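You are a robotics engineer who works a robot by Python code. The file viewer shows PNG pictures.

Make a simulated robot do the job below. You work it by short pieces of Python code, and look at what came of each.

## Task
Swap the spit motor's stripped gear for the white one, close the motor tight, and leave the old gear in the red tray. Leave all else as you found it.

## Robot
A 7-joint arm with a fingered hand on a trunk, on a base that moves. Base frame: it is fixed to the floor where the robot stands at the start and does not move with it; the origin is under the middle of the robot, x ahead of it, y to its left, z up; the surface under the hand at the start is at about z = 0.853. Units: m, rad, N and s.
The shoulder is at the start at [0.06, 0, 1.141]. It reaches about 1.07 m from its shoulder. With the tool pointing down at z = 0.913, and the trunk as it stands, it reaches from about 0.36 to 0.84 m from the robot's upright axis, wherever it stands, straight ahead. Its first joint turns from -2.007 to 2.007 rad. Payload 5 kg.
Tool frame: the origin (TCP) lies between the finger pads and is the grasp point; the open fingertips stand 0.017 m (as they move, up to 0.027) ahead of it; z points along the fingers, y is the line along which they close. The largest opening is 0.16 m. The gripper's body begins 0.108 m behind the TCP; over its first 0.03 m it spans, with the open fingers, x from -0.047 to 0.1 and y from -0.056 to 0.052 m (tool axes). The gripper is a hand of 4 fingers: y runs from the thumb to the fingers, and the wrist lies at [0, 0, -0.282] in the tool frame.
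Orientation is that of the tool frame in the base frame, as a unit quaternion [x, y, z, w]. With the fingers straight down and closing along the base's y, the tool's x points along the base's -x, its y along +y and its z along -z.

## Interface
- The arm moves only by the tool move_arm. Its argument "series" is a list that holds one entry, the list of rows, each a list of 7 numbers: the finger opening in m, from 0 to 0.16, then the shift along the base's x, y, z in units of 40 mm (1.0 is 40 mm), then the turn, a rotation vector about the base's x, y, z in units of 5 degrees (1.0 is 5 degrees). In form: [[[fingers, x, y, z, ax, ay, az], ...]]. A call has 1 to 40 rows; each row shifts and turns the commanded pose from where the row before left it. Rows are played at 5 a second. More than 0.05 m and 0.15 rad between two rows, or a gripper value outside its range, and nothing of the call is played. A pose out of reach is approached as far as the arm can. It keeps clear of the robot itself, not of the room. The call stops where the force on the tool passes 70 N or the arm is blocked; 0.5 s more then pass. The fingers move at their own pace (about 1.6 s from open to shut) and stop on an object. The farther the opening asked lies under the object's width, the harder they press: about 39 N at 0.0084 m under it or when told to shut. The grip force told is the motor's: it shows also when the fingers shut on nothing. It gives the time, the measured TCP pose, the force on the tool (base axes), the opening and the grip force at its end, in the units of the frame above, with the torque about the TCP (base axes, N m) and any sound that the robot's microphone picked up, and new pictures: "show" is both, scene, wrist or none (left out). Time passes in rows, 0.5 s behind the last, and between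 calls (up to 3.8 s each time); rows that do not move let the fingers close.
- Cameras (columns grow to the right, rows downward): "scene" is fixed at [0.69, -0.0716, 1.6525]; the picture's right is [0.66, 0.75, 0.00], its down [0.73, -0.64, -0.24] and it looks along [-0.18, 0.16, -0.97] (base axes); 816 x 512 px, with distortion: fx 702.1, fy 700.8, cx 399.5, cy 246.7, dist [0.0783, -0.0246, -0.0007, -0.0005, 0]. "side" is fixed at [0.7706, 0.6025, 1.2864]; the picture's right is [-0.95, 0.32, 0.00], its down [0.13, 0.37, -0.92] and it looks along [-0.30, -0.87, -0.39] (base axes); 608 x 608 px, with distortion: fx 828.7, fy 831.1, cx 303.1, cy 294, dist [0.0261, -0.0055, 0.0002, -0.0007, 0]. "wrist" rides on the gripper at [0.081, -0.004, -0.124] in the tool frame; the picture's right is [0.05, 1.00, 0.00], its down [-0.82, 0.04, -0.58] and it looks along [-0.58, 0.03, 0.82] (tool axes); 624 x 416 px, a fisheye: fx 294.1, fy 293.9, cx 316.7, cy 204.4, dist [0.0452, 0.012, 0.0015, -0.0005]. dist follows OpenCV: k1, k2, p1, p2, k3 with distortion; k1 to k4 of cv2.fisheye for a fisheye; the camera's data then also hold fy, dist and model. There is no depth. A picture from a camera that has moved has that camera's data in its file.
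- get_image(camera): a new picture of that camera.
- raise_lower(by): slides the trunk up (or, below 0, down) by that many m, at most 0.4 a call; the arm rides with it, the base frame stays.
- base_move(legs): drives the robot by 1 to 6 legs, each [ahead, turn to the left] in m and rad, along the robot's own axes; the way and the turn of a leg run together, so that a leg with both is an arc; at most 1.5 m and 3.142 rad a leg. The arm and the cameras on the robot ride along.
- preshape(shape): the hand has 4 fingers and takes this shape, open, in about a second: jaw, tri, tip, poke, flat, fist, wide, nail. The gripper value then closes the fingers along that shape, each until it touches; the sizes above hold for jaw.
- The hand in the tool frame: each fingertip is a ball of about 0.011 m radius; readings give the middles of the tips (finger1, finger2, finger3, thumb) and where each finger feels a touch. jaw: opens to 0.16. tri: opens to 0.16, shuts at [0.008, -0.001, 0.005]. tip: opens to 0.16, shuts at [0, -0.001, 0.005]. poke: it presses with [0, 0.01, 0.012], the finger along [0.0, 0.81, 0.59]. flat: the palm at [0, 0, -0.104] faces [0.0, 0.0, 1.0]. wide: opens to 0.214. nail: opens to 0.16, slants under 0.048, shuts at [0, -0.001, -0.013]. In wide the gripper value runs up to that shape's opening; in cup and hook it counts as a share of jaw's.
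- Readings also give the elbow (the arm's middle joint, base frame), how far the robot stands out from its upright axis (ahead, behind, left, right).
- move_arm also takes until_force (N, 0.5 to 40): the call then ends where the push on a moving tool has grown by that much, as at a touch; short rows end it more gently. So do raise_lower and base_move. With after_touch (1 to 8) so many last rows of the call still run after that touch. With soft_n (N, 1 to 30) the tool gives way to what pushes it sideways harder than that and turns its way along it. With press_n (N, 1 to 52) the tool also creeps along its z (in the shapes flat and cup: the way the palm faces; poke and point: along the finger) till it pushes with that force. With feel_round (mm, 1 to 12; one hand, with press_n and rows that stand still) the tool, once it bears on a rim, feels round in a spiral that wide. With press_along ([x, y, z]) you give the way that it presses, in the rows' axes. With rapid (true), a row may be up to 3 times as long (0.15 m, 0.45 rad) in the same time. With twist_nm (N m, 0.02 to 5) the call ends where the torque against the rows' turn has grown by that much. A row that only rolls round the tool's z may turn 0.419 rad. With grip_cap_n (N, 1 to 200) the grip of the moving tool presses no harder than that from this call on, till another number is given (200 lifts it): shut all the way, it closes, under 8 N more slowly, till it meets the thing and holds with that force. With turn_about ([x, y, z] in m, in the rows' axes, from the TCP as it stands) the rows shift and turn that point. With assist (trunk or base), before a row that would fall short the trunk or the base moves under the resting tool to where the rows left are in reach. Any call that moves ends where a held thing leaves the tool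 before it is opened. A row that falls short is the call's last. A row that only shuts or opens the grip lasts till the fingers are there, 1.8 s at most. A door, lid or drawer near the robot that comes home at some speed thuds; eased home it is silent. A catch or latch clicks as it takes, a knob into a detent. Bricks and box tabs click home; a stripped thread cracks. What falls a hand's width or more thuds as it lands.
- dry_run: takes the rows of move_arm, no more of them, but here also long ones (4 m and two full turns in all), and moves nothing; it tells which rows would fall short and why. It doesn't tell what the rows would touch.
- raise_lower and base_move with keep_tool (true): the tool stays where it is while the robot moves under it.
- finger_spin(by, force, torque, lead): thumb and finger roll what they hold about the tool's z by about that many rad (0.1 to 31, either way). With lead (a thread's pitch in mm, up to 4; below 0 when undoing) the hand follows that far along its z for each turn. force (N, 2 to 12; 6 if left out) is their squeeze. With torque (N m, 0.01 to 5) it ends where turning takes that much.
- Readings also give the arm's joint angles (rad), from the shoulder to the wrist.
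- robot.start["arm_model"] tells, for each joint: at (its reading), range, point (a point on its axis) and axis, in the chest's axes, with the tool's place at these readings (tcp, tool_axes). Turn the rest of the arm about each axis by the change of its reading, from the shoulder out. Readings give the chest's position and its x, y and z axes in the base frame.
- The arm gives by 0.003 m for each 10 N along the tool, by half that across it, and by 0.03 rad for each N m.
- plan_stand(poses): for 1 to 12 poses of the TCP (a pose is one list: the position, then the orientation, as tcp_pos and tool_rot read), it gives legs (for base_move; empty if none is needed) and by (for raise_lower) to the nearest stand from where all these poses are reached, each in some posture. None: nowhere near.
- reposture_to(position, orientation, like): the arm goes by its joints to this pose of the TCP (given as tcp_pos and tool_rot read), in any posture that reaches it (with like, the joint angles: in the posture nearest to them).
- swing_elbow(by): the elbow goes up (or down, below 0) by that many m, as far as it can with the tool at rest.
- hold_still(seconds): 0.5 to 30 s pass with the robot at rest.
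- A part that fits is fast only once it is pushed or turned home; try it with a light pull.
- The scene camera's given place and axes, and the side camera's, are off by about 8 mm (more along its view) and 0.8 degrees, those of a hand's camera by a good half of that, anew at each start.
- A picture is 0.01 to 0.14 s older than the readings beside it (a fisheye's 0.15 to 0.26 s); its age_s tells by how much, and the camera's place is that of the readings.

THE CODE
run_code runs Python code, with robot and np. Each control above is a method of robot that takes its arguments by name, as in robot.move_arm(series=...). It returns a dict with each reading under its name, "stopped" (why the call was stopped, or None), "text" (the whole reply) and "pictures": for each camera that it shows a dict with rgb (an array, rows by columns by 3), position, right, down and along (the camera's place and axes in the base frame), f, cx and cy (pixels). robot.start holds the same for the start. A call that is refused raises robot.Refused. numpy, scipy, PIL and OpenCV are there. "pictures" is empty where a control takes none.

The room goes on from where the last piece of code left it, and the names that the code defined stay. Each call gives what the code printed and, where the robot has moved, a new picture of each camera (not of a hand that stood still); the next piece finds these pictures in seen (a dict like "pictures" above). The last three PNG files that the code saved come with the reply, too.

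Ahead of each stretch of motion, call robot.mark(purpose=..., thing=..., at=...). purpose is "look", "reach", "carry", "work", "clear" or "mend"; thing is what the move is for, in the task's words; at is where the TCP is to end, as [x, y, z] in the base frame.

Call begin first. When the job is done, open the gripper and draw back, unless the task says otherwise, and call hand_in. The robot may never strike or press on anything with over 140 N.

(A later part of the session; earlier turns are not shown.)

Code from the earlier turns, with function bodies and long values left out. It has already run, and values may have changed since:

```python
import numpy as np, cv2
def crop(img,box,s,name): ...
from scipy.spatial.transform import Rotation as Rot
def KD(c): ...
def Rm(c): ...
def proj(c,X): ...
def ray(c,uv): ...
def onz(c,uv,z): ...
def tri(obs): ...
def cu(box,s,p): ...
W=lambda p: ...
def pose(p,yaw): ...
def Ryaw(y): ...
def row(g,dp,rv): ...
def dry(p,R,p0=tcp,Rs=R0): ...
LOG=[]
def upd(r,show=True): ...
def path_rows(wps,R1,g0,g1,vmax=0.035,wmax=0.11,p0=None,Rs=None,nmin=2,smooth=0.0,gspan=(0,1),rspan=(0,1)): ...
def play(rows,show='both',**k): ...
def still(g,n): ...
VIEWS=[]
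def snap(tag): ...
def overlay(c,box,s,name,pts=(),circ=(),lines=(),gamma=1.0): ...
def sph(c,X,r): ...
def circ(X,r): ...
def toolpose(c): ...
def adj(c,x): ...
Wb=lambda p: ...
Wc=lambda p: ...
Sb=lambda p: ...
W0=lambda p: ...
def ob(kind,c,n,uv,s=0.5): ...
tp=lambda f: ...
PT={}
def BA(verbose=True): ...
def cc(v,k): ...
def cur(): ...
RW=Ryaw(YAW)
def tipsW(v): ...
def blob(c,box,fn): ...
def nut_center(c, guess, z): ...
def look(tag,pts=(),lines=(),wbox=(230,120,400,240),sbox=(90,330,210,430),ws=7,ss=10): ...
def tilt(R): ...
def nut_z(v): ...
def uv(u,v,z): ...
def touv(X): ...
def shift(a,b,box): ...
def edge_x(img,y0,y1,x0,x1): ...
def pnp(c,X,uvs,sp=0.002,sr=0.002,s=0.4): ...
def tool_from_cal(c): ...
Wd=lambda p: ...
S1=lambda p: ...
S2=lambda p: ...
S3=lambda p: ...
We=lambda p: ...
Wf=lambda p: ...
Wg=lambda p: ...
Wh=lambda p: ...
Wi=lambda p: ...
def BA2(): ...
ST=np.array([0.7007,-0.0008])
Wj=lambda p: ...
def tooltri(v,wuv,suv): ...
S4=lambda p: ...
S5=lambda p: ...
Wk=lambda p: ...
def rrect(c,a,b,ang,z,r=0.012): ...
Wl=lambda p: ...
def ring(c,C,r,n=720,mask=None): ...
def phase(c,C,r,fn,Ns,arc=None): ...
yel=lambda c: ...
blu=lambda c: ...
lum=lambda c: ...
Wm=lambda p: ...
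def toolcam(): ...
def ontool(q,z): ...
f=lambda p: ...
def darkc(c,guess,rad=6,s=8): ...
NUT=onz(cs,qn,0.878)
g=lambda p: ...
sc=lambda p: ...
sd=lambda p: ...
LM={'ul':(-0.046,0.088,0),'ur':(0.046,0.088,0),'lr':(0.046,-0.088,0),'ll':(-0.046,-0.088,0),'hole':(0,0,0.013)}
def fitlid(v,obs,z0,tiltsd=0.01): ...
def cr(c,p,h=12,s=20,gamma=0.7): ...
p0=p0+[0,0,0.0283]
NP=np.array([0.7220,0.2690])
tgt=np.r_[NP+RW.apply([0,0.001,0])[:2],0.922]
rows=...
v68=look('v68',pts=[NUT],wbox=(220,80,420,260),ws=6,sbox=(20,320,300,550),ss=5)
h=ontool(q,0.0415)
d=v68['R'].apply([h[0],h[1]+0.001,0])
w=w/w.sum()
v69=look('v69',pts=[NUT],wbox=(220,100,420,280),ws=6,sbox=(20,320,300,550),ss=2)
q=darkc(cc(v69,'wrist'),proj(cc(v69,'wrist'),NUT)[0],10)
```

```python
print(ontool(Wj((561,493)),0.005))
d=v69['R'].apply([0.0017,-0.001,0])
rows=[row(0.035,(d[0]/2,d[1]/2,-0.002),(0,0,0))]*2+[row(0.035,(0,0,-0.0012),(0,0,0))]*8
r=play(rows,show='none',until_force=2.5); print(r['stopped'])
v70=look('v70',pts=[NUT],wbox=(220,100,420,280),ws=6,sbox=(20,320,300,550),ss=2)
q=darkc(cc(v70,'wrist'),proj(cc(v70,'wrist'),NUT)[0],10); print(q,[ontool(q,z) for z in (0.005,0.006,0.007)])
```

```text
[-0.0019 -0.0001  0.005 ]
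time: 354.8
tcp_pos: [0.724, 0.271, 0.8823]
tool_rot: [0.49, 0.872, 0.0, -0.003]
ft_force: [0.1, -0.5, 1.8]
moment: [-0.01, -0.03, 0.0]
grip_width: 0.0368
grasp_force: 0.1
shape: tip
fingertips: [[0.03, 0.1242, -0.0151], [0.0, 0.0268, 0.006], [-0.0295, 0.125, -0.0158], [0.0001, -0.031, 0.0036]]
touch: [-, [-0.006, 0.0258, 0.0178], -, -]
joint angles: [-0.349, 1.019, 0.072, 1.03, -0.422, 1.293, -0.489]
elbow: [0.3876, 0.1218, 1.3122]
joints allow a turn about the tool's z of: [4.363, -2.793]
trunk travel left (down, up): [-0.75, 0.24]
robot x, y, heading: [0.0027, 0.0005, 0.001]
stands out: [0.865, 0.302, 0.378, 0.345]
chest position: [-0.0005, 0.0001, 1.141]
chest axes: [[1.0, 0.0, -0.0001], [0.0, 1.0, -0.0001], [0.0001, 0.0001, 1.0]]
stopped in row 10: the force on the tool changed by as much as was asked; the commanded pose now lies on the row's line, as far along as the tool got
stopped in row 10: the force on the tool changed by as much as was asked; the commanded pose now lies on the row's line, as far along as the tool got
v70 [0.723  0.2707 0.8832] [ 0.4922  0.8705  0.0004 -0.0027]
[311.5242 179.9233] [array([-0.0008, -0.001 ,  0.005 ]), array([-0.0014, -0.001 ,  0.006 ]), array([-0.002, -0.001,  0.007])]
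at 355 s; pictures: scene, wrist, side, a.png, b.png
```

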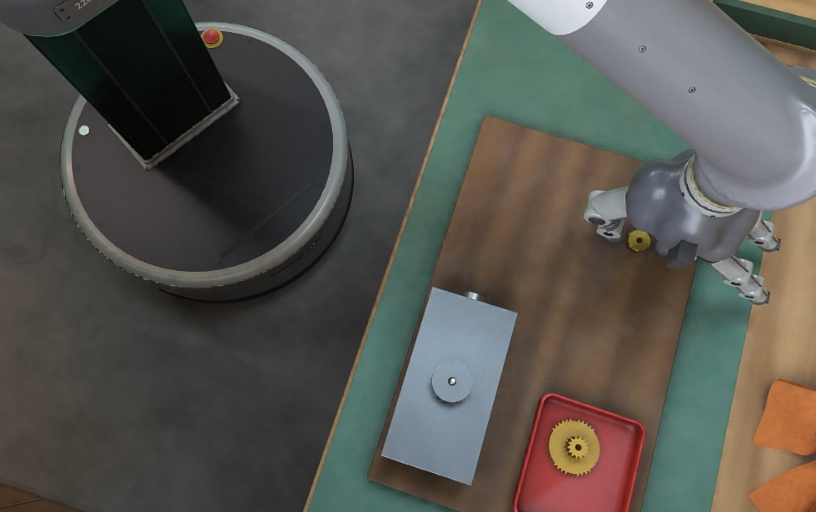

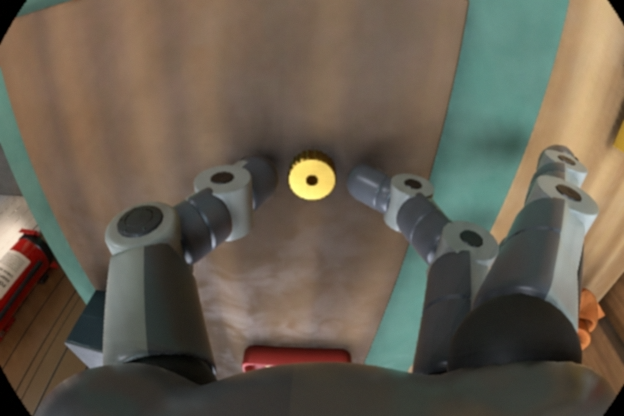

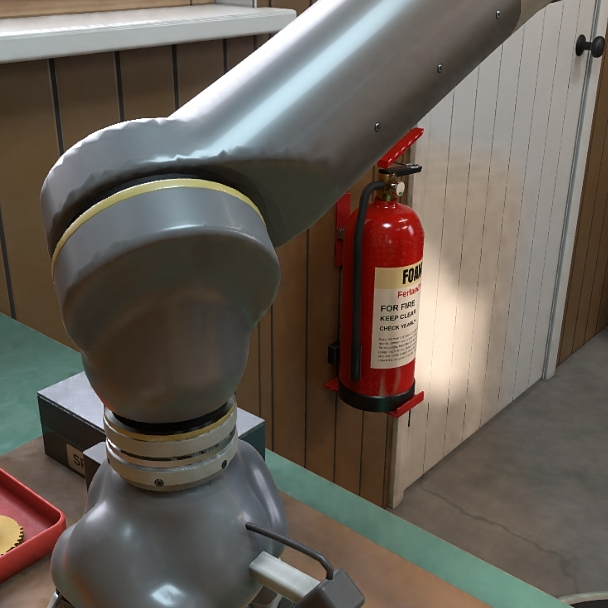

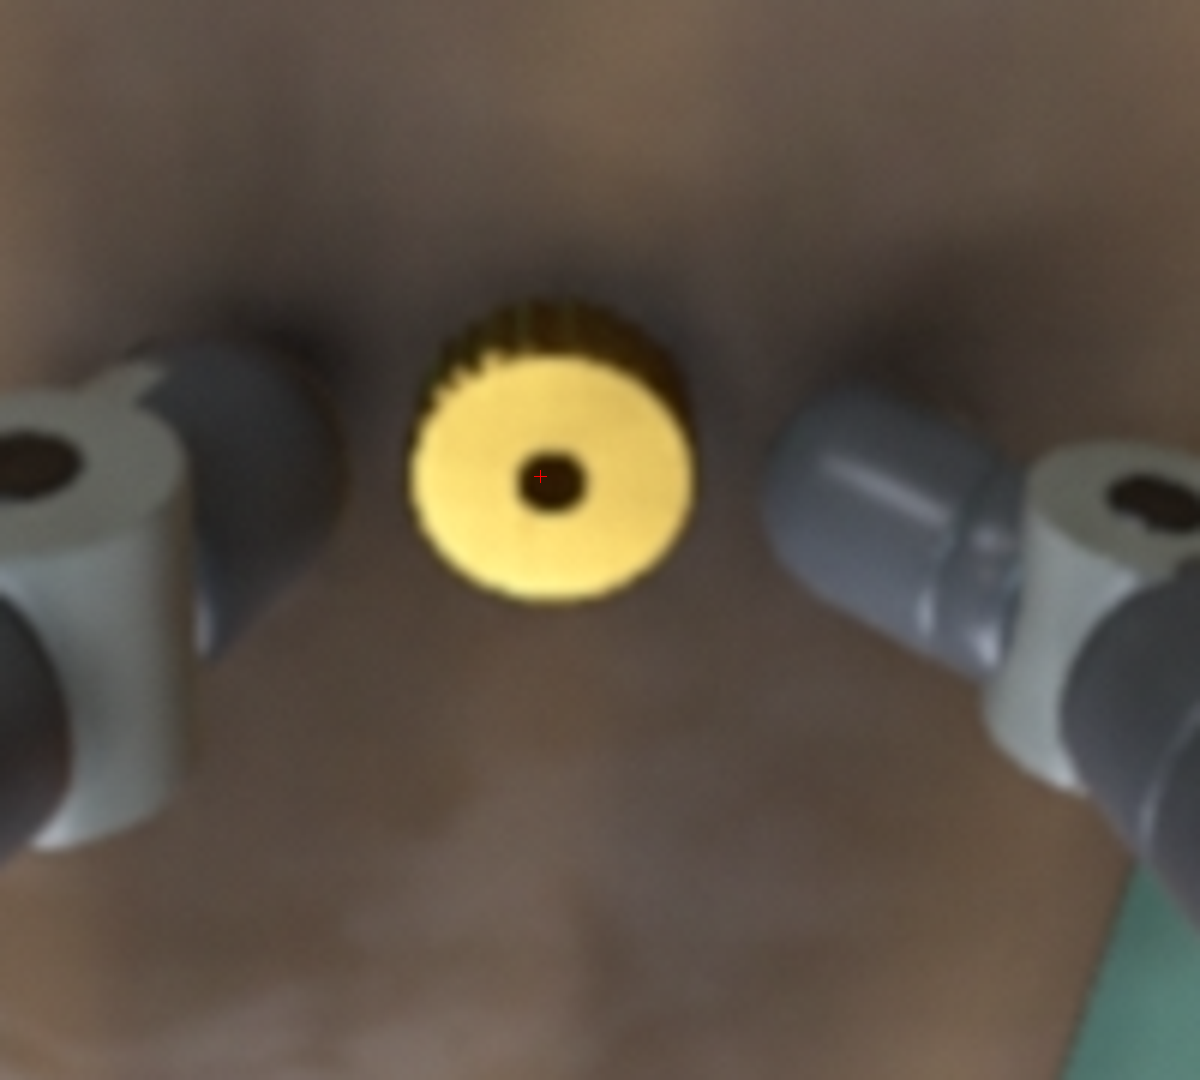

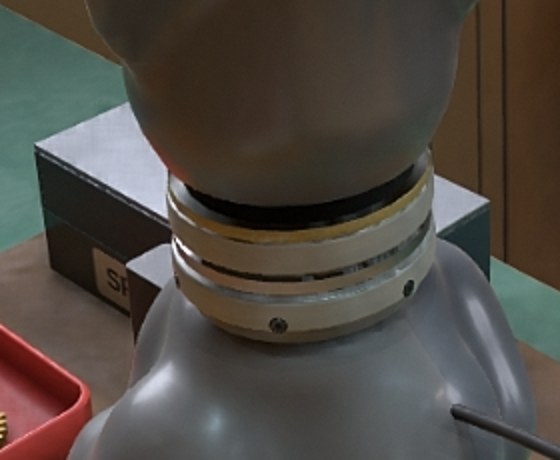

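```python
r=play(still(0.0,5),show='none',grip_cap_n=6,press_n=2.5)
v71=look('v71',pts=[NUT],wbox=(220,100,420,280),ws=6,sbox=(20,320,300,550),ss=2)
q=darkc(cc(v71,'wrist'),proj(cc(v71,'wrist'),NUT)[0],10); print(q,[ontool(q,z) for z in (0.005,0.006,0.007)])
```

```text
time: 357.1
tcp_pos: [0.722, 0.2717, 0.8831]
tool_rot: [0.49, 0.872, 0.0, -0.003]
ft_force: [-0.1, -0.1, 1.6]
mean force: [-0.16, -0.21, 2.27]
moment: [-0.08, 0.05, -0.03]
grip_width: 0.0212
grasp_force: 5.7
shape: tip
fingertips: [[0.0296, 0.1005, 0.0022], [0.0004, 0.0197, 0.0063], [-0.0306, 0.0965, 0.0041], [-0.0001, -0.0237, 0.0037]]
touch: [-, [0.0001, 0.0103, 0.0067], -, [-0.0019, -0.0165, 0.0103]]
joint angles: [-0.351, 1.019, 0.072, 1.03, -0.424, 1.295, -0.489]
elbow: [0.3865, 0.1223, 1.3109]
joints allow a turn about the tool's z of: [4.363, -2.793]
trunk travel left (down, up): [-0.75, 0.24]
robot x, y, heading: [0.0027, 0.0005, 0.001]
stands out: [0.837, 0.302, 0.365, 0.345]
chest position: [-0.0007, -0.0, 1.141]
chest axes: [[1.0, 0.0, 0.0001], [0.0, 1.0, -0.0001], [-0.0001, 0.0001, 1.0]]
v71 [0.7214 0.2716 0.882 ] [ 0.4911  0.8711 -0.0012 -0.0033]
[310.2614 181.6459] [array([-0.0019, -0.0016,  0.005 ]), array([-0.0025, -0.0016,  0.006 ]), array([-0.0031, -0.0016,  0.007 ])]
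at 357 s; pictures: scene, wrist, side, a.png, b.png
```

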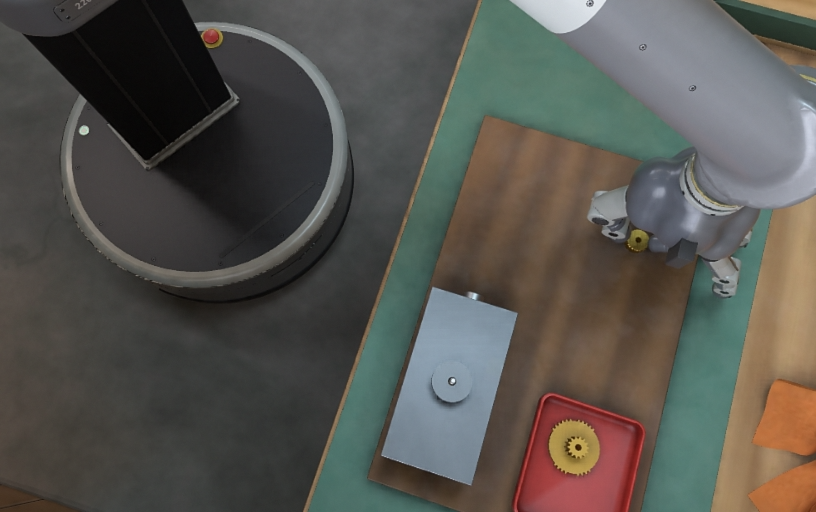

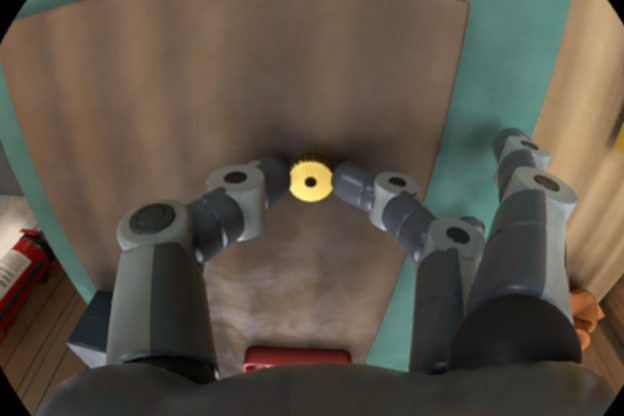

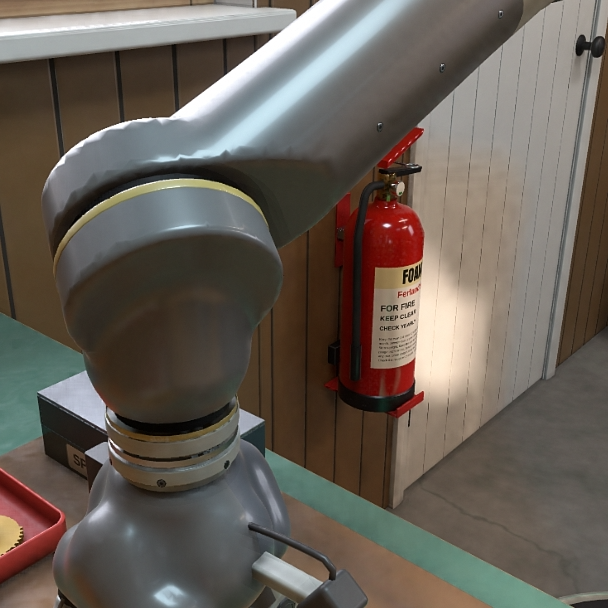

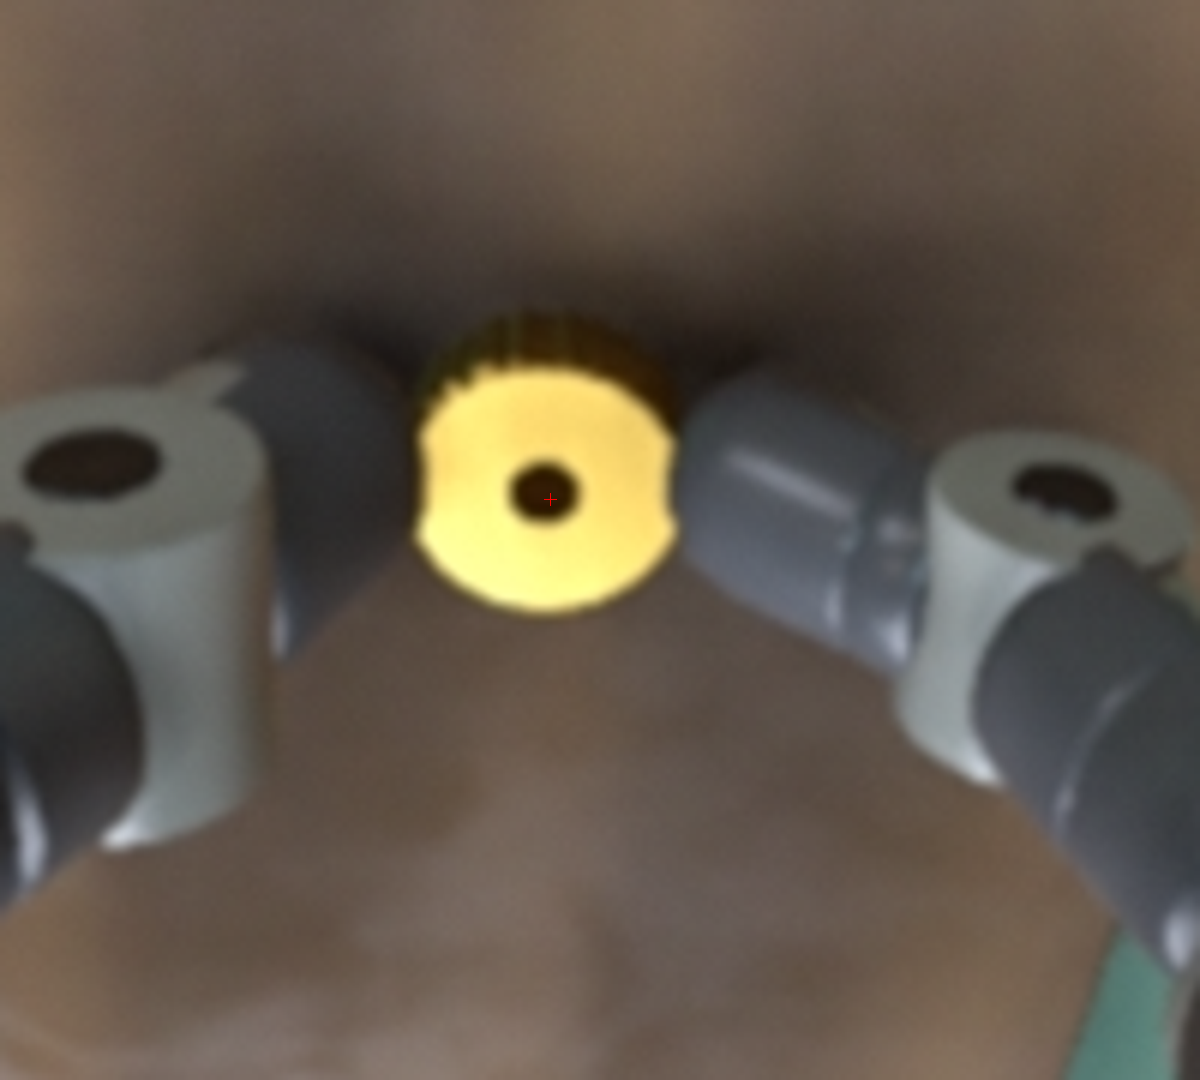

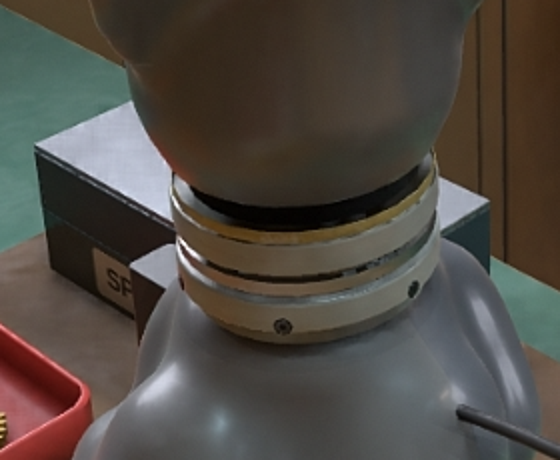

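```python
robot.mark(purpose='carry',thing="the spit motor's brass nut",at=[0.702,0.0,0.963])
r=play([row(0,(0,0,0.003),(0,0,0)),row(0,(0,0,0.005),(0,0,0))],show='none')
v72=look('v72',wbox=(220,100,420,280),ws=6,sbox=(20,320,300,550),ss=2)
q=darkc(cc(v72,'wrist'),Wj((544,492)),10); print(q,[ontool(q,z) for z in (0.005,0.006,0.007)])
```

```text
time: 357.9
tcp_pos: [0.7228, 0.2711, 0.8915]
tool_rot: [0.491, 0.871, 0.001, -0.003]
ft_force: [-0.2, -1.2, -0.3]
moment: [-0.01, 0.0, 0.02]
grip_width: 0.0207
grasp_force: 5.8
shape: tip
fingertips: [[0.0302, 0.0966, 0.0037], [-0.0003, 0.0192, 0.0056], [-0.0299, 0.0951, 0.0042], [-0.0001, -0.0237, 0.0037]]
touch: [-, [0.0001, 0.0109, 0.0059], -, [-0.0001, -0.0148, 0.0069]]
joint angles: [-0.351, 1.009, 0.072, 1.03, -0.426, 1.306, -0.494]
elbow: [0.3856, 0.1221, 1.3131]
joints allow a turn about the tool's z of: [4.363, -2.618]
trunk travel left (down, up): [-0.75, 0.24]
robot x, y, heading: [0.0027, 0.0005, 0.001]
stands out: [0.836, 0.302, 0.364, 0.345]
chest position: [-0.0005, 0.0001, 1.141]
chest axes: [[1.0, 0.0, 0.0], [0.0, 1.0, -0.0002], [0.0, 0.0002, 1.0]]
v72 [0.7211 0.2703 0.8905] [ 0.4913  0.871   0.0008 -0.0038]
[310.1659 181.451 ] [array([-0.0018, -0.0017,  0.005 ]), array([-0.0024, -0.0017,  0.006 ]), array([-0.0029, -0.0016,  0.007 ])]
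at 358 s; pictures: scene, wrist, side, a.png, b.png
```

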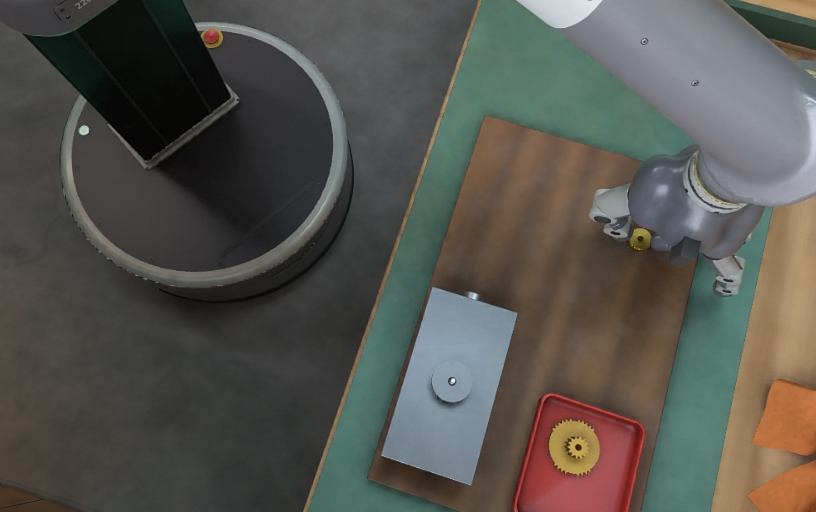

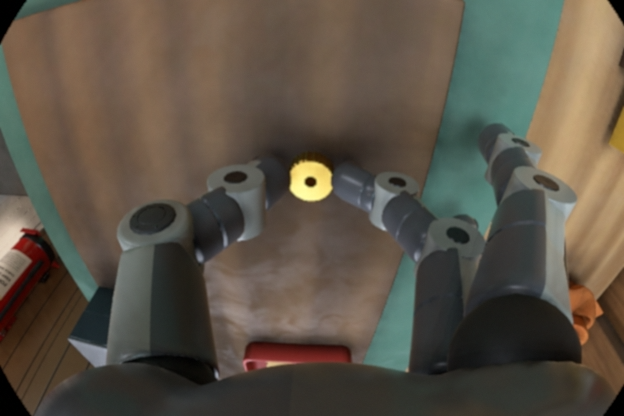

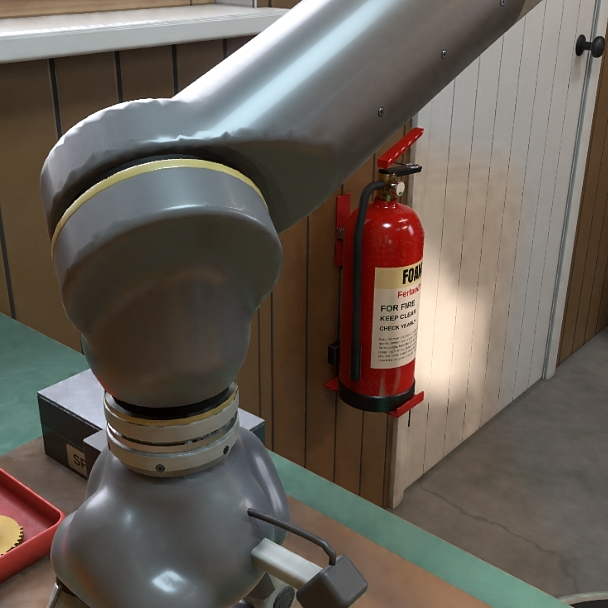

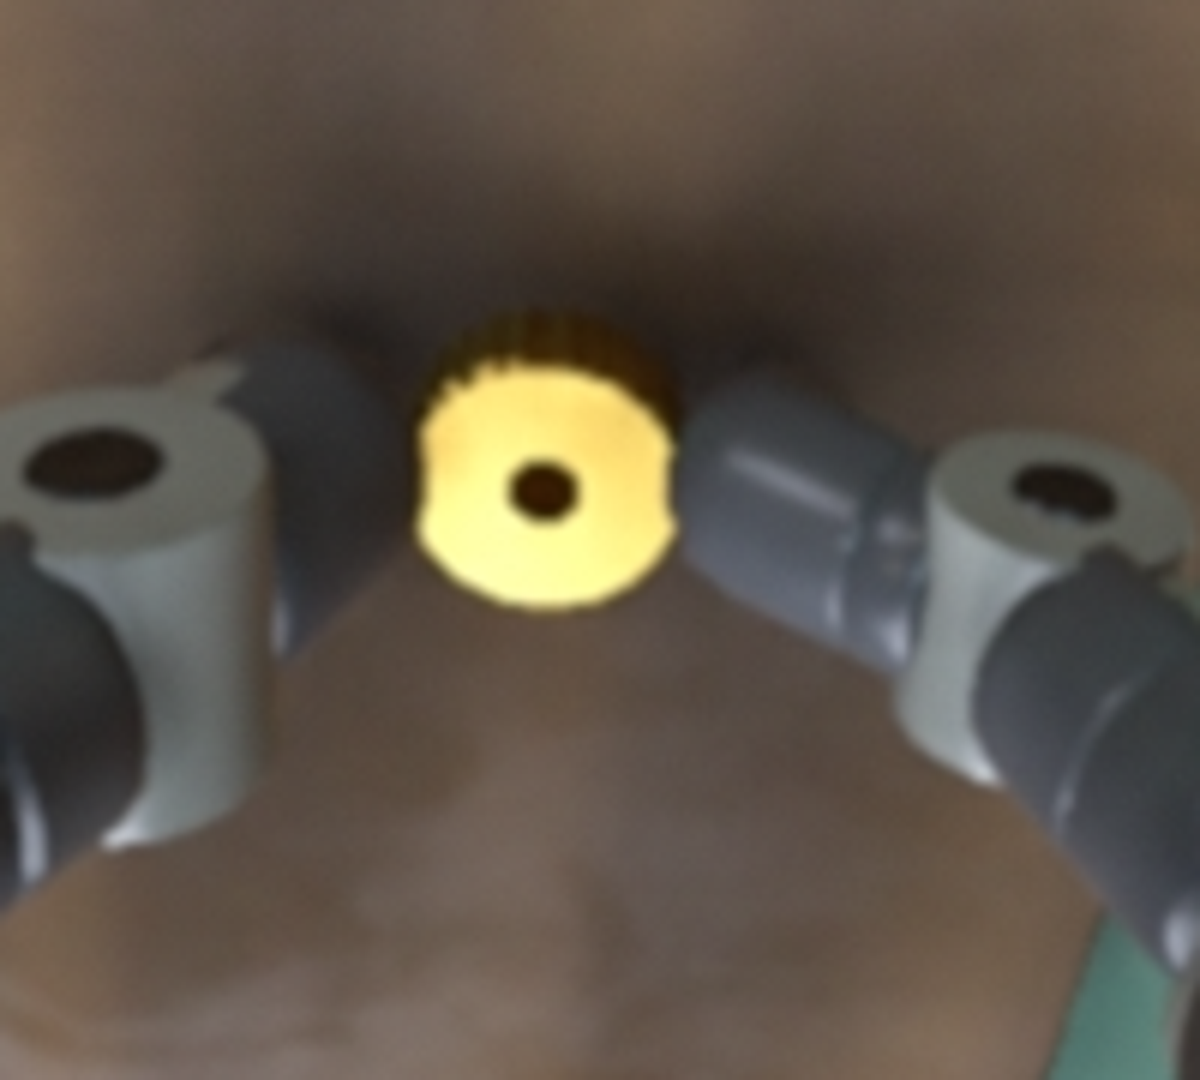

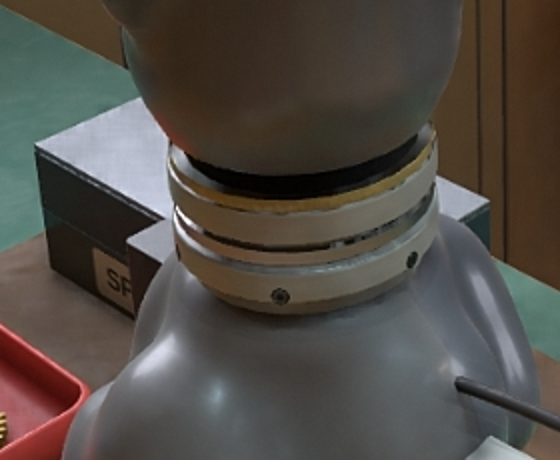

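```python
HN=np.array([-0.0018,-0.0017,0.0055])
p0=np.array([0.7222,0.2708,0.891])
tgt=np.r_[ST,0.974]-RW.apply([HN[0],HN[1],0]); print(tgt)
rows=path_rows([[p0[0]-0.003,p0[1]-0.04,0.97],[tgt[0],tgt[1]+0.02,0.987],tgt],RW,0.0,0.0,vmax=0.02,wmax=0.09,p0=p0,smooth=0.04)
print(len(rows))
r=play(rows+still(0.0,1),show='none')
v73=look('v73',pts=[PT['stud']],wbox=(220,100,420,280),ws=6,sbox=(90,325,210,425),ss=10)
overlay(cc(v73,'wrist'),(150,0,500,330),4,'c.png',[PT[k]+[0,0,0.003] for k in ('h_ul','h_ur','h_lr','h_ll')],lines=[circ(np.r_[ST,0.941],0.02)])
```

```text
[0.7012 0.0016 0.974 ]
21
time: 362.4
tcp_pos: [0.7034, 0.0015, 0.9737]
tool_rot: [0.491, 0.871, 0.001, 0.002]
ft_force: [-0.2, 0.3, -0.9]
moment: [0.04, 0.01, 0.0]
grip_width: 0.0206
grasp_force: 5.5
shape: tip
fingertips: [[0.0302, 0.0966, 0.0037], [-0.0003, 0.0192, 0.0056], [-0.0299, 0.0951, 0.0042], [-0.0001, -0.0237, 0.0037]]
touch: [-, [-0.0001, 0.0109, 0.0063], -, [0.0002, -0.014, 0.0085]]
joint angles: [0.03, 0.698, 0.051, 1.381, -0.382, 1.248, -0.864]
elbow: [0.338, -0.0078, 1.4121]
joints allow a turn about the tool's z of: [5.411, -2.443]
trunk travel left (down, up): [-0.75, 0.24]
robot x, y, heading: [0.0027, 0.0005, 0.001]
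stands out: [0.815, 0.302, 0.345, 0.345]
chest position: [-0.0004, -0.0001, 1.141]
chest axes: [[1.0, 0.0, -0.0002], [0.0, 1.0, 0.0], [0.0002, 0.0, 1.0]]
v73 [0.7023 0.0021 0.9727] [0.4908 0.8713 0.0008 0.0011]
at 362 s; pictures: scene, wrist, side, a.png, b.png, c.png
```

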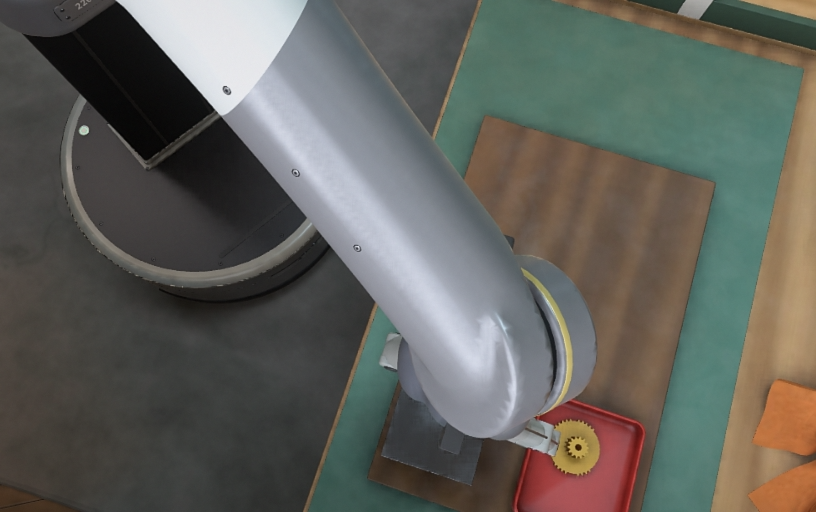

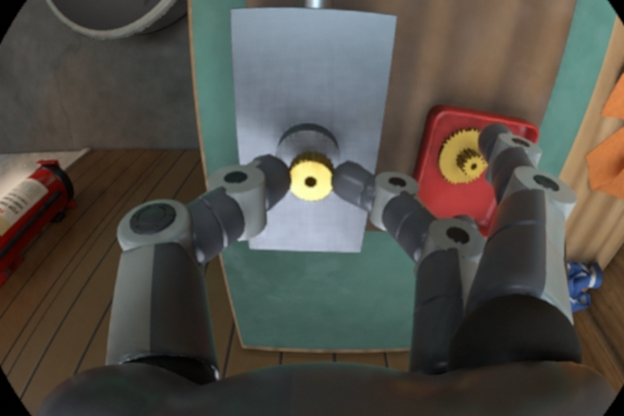

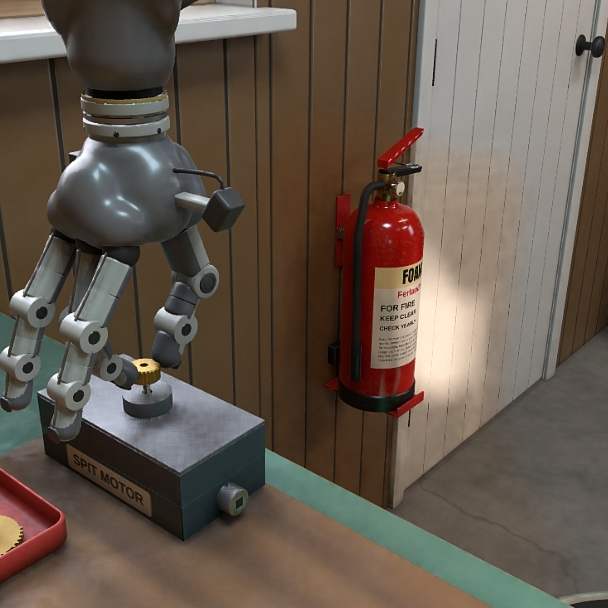

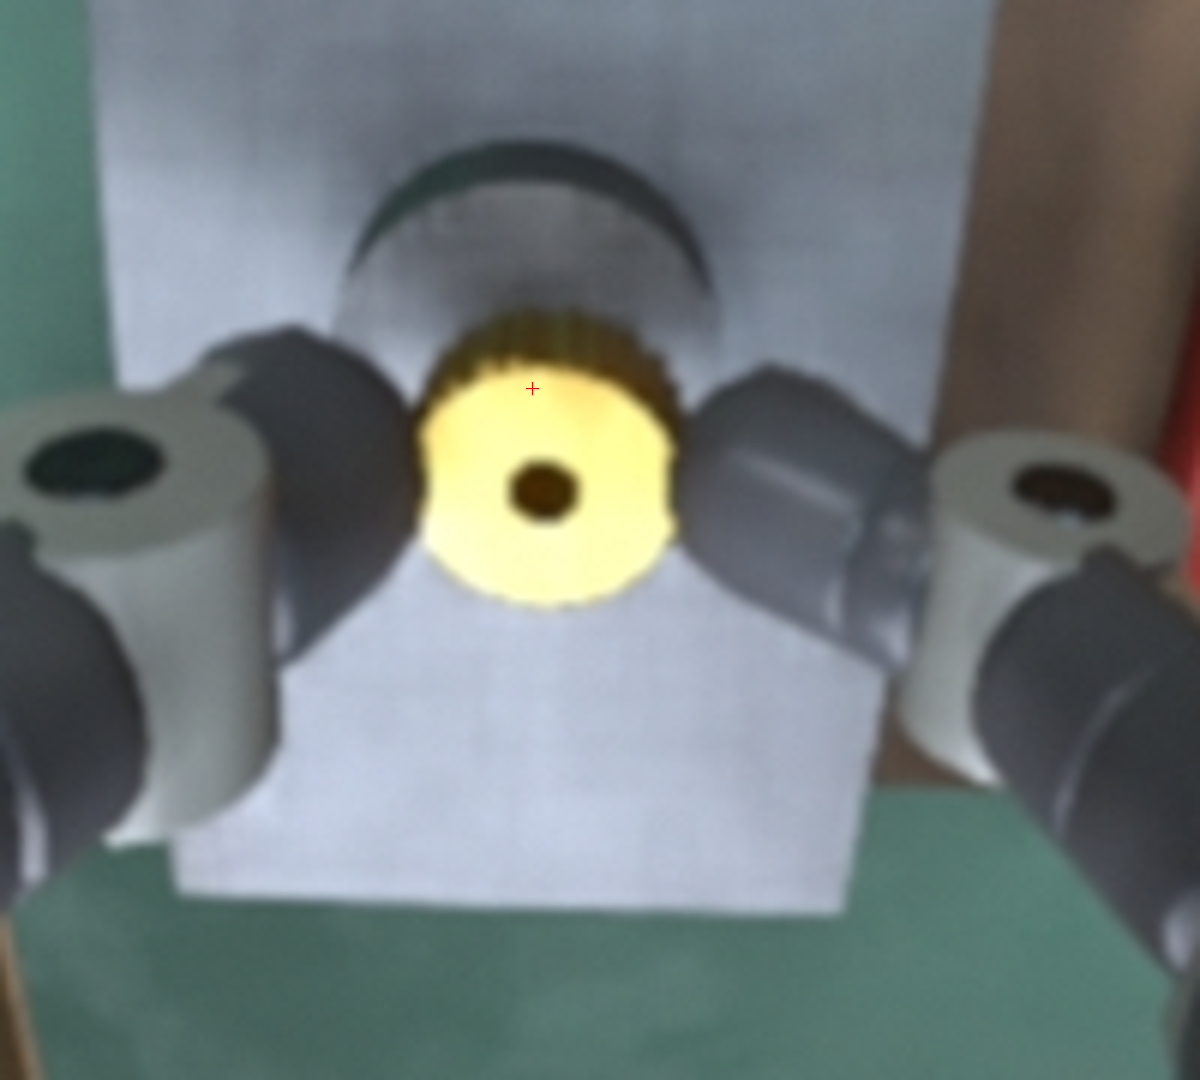

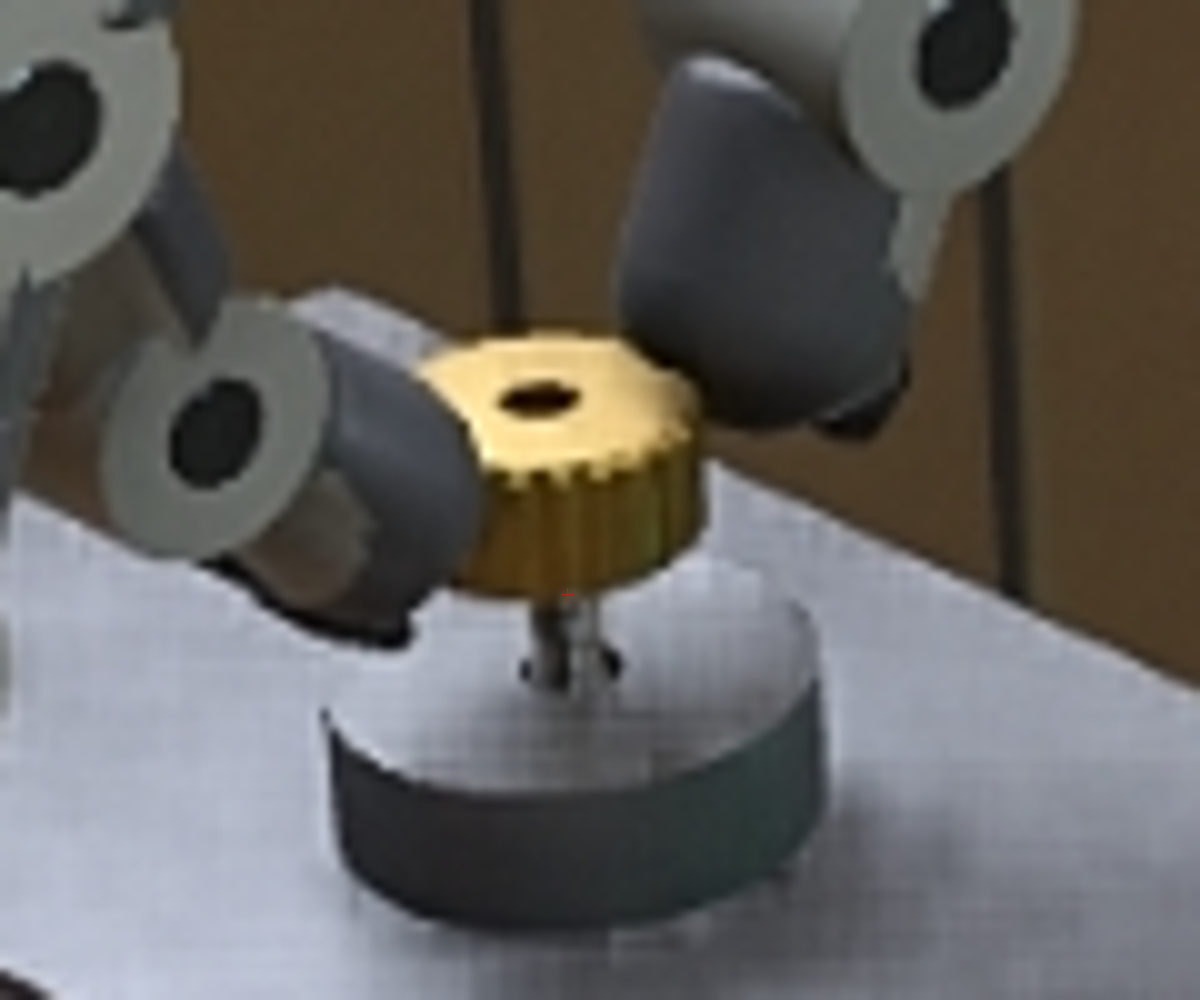

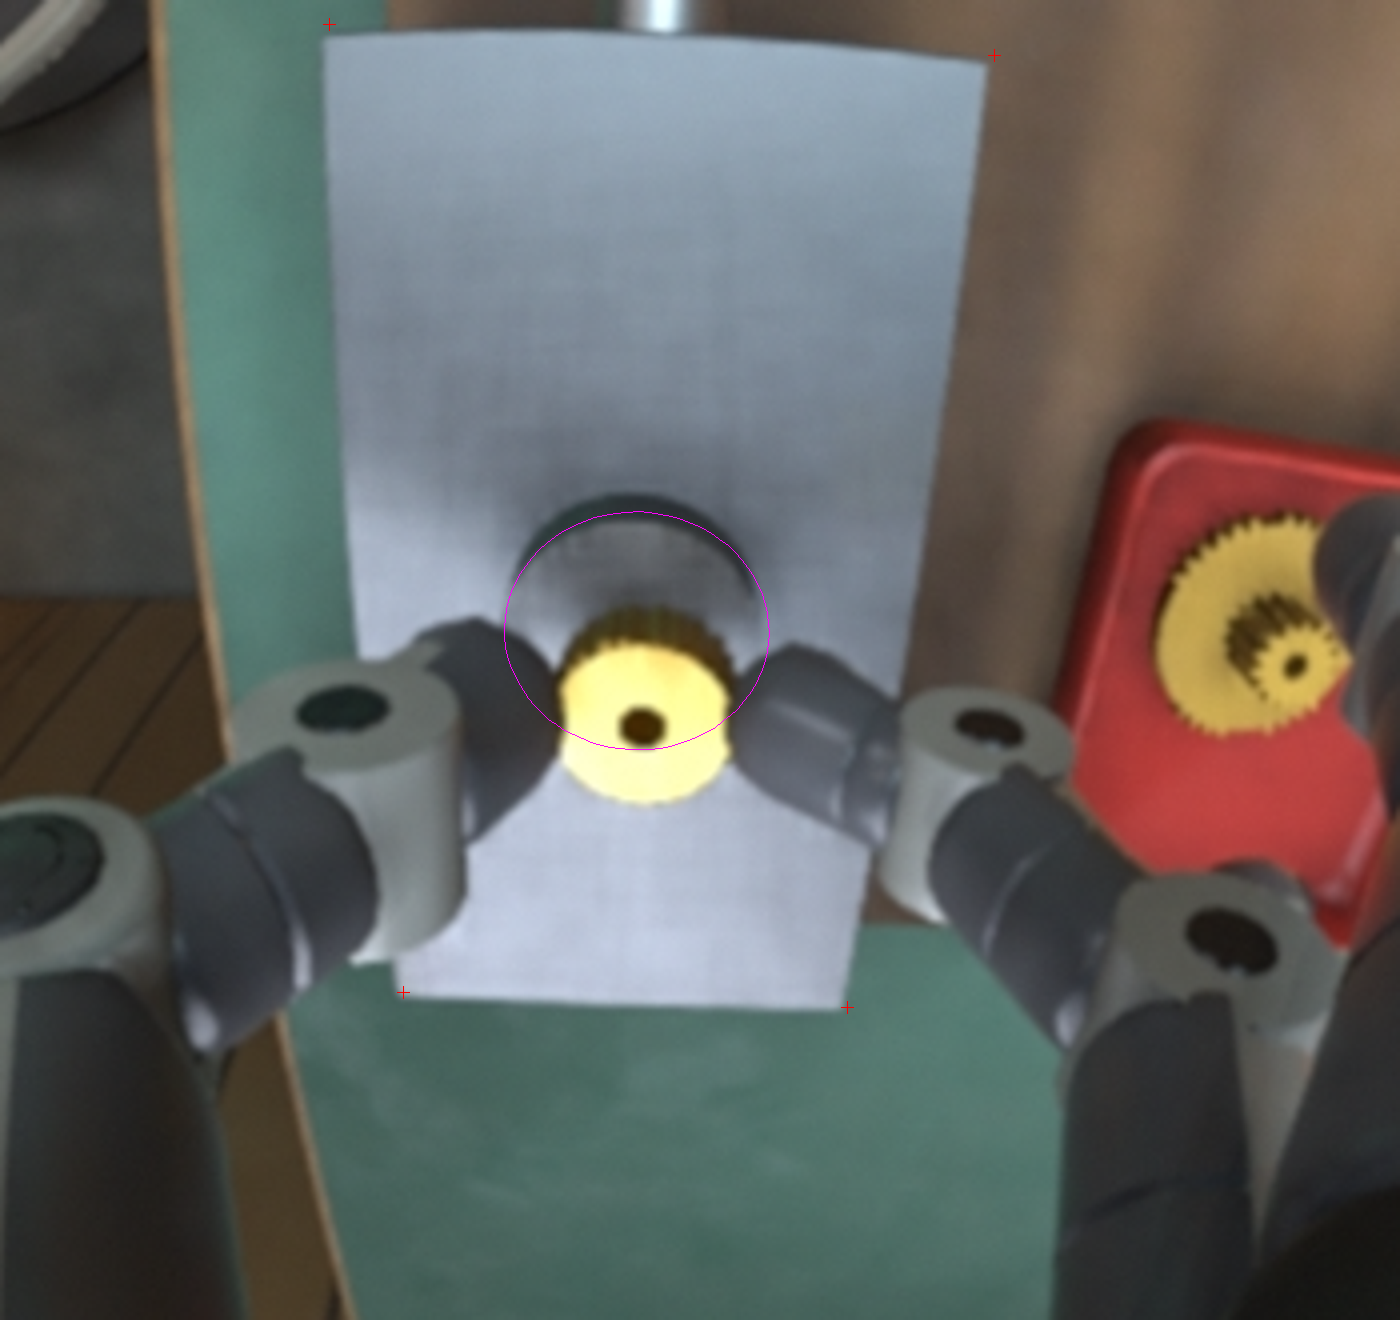

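```python
overlay(cc(v68,'scene'),(370,275,530,500),6,'a.png',[PT['stud']])
D_=fitlid(v73,[('scene','ll',sc((112,303))),('scene','lr',sc((1019,603))),('side','ul',sd((1224,499))),('side','ur',sd((797,762))),('side','hole',sd((636,357)))],0.928,tiltsd=0.001); print(D_)
Rl=Rot.from_rotvec([0,0,np.radians(31.5+D_[1][2])]); Cn={k:D_[0]+Rl.apply(p) for k,p in LM.items()}
g=lambda p:cu((150,0),4,p)
c73,x,res=pnp(cc(v73,'wrist'),[Cn[k] for k in ('ul','ur','lr','ll')],[g((323,39)),g((988,65)),g((843,1010)),g((397,997))],sp=0.003,sr=0.003); print(x,res)
qh=darkc(c73,Wj((544,492)),10); qs=cu((90,325),10,(540,398))
Xn,e=tri([(c73,qh),(cc(v73,'side'),qs)]); print(Xn,e)
p73,R73=tool_from_cal(c73); print(p73,tilt(R73),R73.inv().apply(Xn-p73))
for z in (0.967,0.968,0.969): print(z,onz(c73,qh,z),onz(cc(v73,'side'),qs,z))
print('stud',PT['stud'])
overlay(cc(v73,'side'),(120,345,180,415),16,'b.png',[PT['stud'],Xn],lines=[circ(Xn,0.013),circ(Xn-[0,0,0.012],0.013),circ(np.r_[D_[0][:2],0.941],0.02)])
```

```text
(array([ 0.7007, -0.0016,  0.9283]), array([-0.0215, -0.0044,  0.2626]), array([ 0.14, -0.07, -0.25, -0.17,  0.  , -0.16,  0.02, -0.14, -0.26,
        0.28]))
[ 0.0002 -0.0003 -0.0022 -0.0001 -0.0013  0.0005] [-0.1251 -0.2427 -0.1171  0.1214 -0.0911  0.2635  0.4077 -0.1359]
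[0.7017 0.0003 0.9675] [array([-0.2, -0.3]), array([-0.2, -0.1])]
[0.7018 0.0035 0.9743] [ 0.0443 -0.1832 -0.1724] [-0.0027 -0.0017  0.0069]
0.967 [ 0.702 -0.     0.967] [ 0.7015 -0.0004  0.967 ]
0.968 [0.7017 0.0005 0.968 ] [0.7017 0.0015 0.968 ]
0.969 [0.7014 0.001  0.969 ] [0.7019 0.0034 0.969 ]
stud [ 0.7005 -0.0007  0.9486]
at 362 s; pictures: a.png, b.png
```

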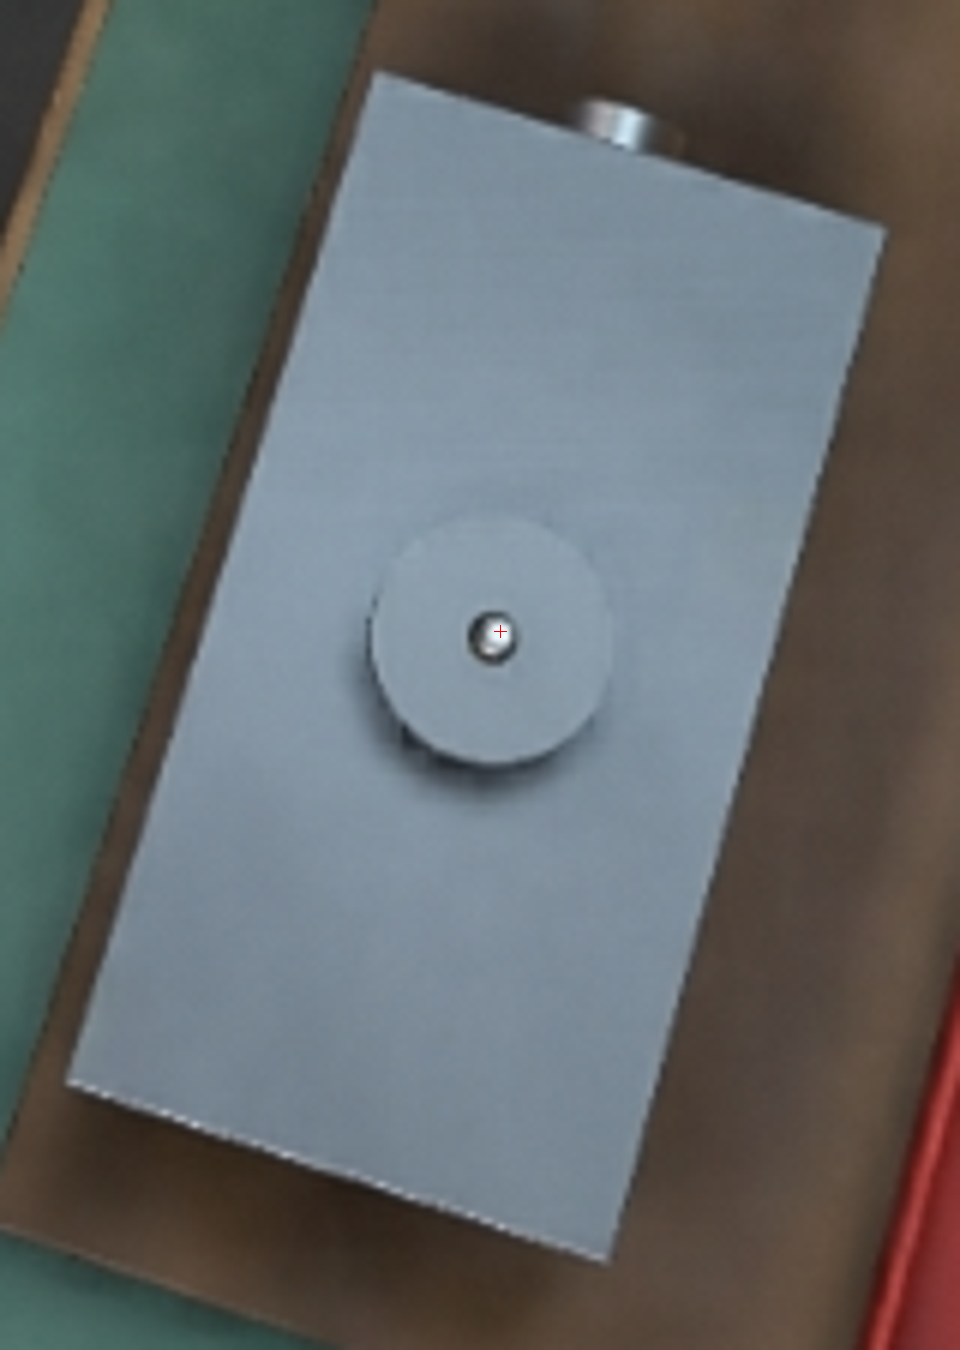

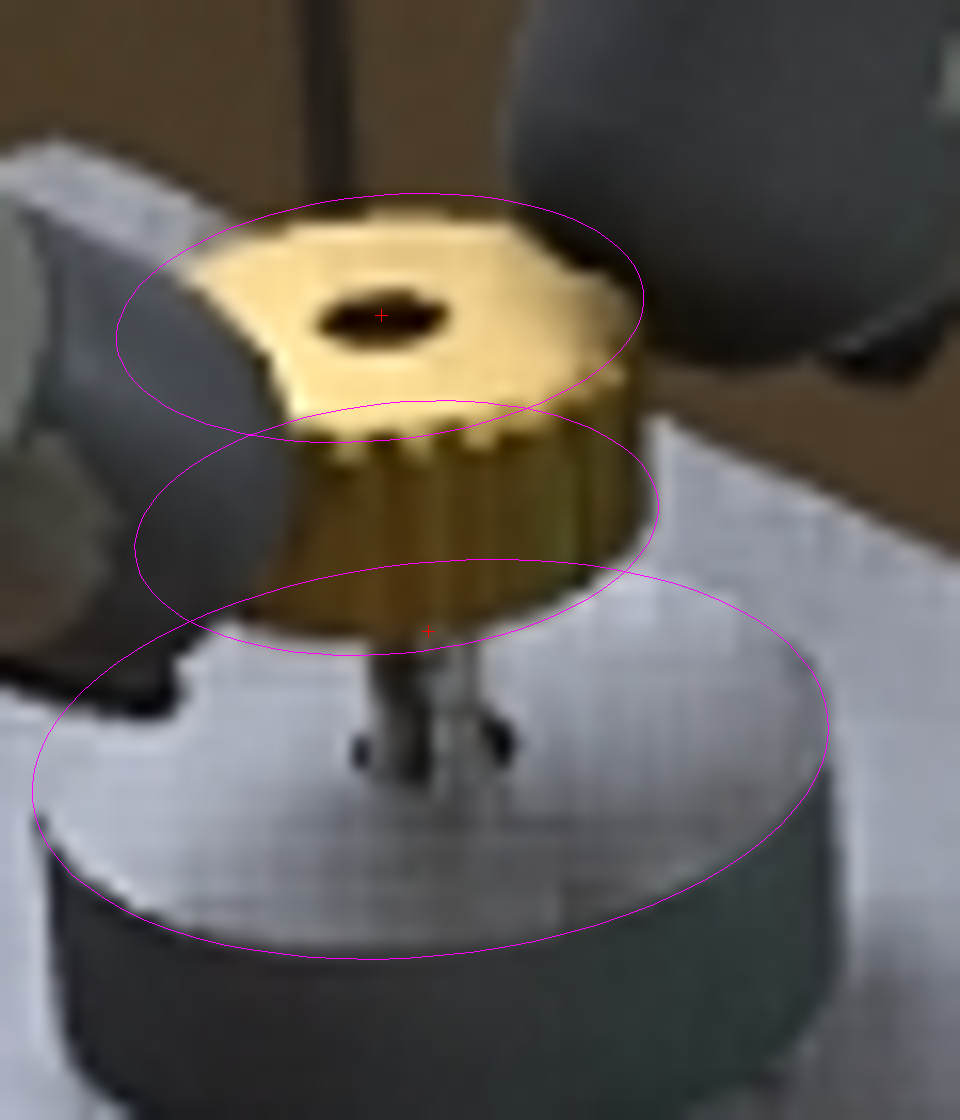

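```python
rows=[row(0,(-0.0006,-0.00065,-0.0015),(0,0,0))]*2+[row(0,(0,0,-0.001),(0,0,0))]*11
r=play(rows,show='none',until_force=2.5); print(r['stopped'])
v74=look('v74',pts=[PT['stud']],wbox=(220,100,420,280),ws=6,sbox=(90,325,210,425),ss=10)
overlay(cc(VIEWS[7],'side'),(90,325,210,425),10,'c.png',[PT['stud']])
```

```text
time: 364.8
tcp_pos: [0.7021, 0.0009, 0.9667]
tool_rot: [0.491, 0.871, 0.0, 0.001]
ft_force: [0.3, 0.7, 0.5]
moment: [-0.01, 0.03, 0.0]
grip_width: 0.0203
grasp_force: 6.1
shape: tip
fingertips: [[0.0302, 0.0966, 0.0037], [0.0003, 0.0207, 0.0068], [-0.0298, 0.0939, 0.0038], [0.0009, -0.0232, 0.0041]]
touch: [-, [-0.0006, 0.0109, 0.0068], -, [0.0, -0.0138, 0.0091]]
joint angles: [0.031, 0.702, 0.051, 1.393, -0.377, 1.229, -0.857]
elbow: [0.3409, -0.0028, 1.4117]
joints allow a turn about the tool's z of: [5.411, -2.443]
trunk travel left (down, up): [-0.75, 0.24]
robot x, y, heading: [0.0027, 0.0005, 0.001]
stands out: [0.814, 0.302, 0.345, 0.345]
chest position: [-0.0005, -0.0, 1.141]
chest axes: [[1.0, 0.0, -0.0001], [0.0, 1.0, -0.0001], [0.0001, 0.0001, 1.0]]
stopped in row 9: the force on the tool changed by as much as was asked; the commanded pose now lies on the row's line, as far along as the tool got
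stopped in row 9: the force on the tool changed by as much as was asked; the commanded pose now lies on the row's line, as far along as the tool got
v74 [0.6998 0.0008 0.9652] [ 0.4914  0.8709 -0.      0.0015]
at 365 s; pictures: scene, wrist, side, a.png, b.png, c.png
```

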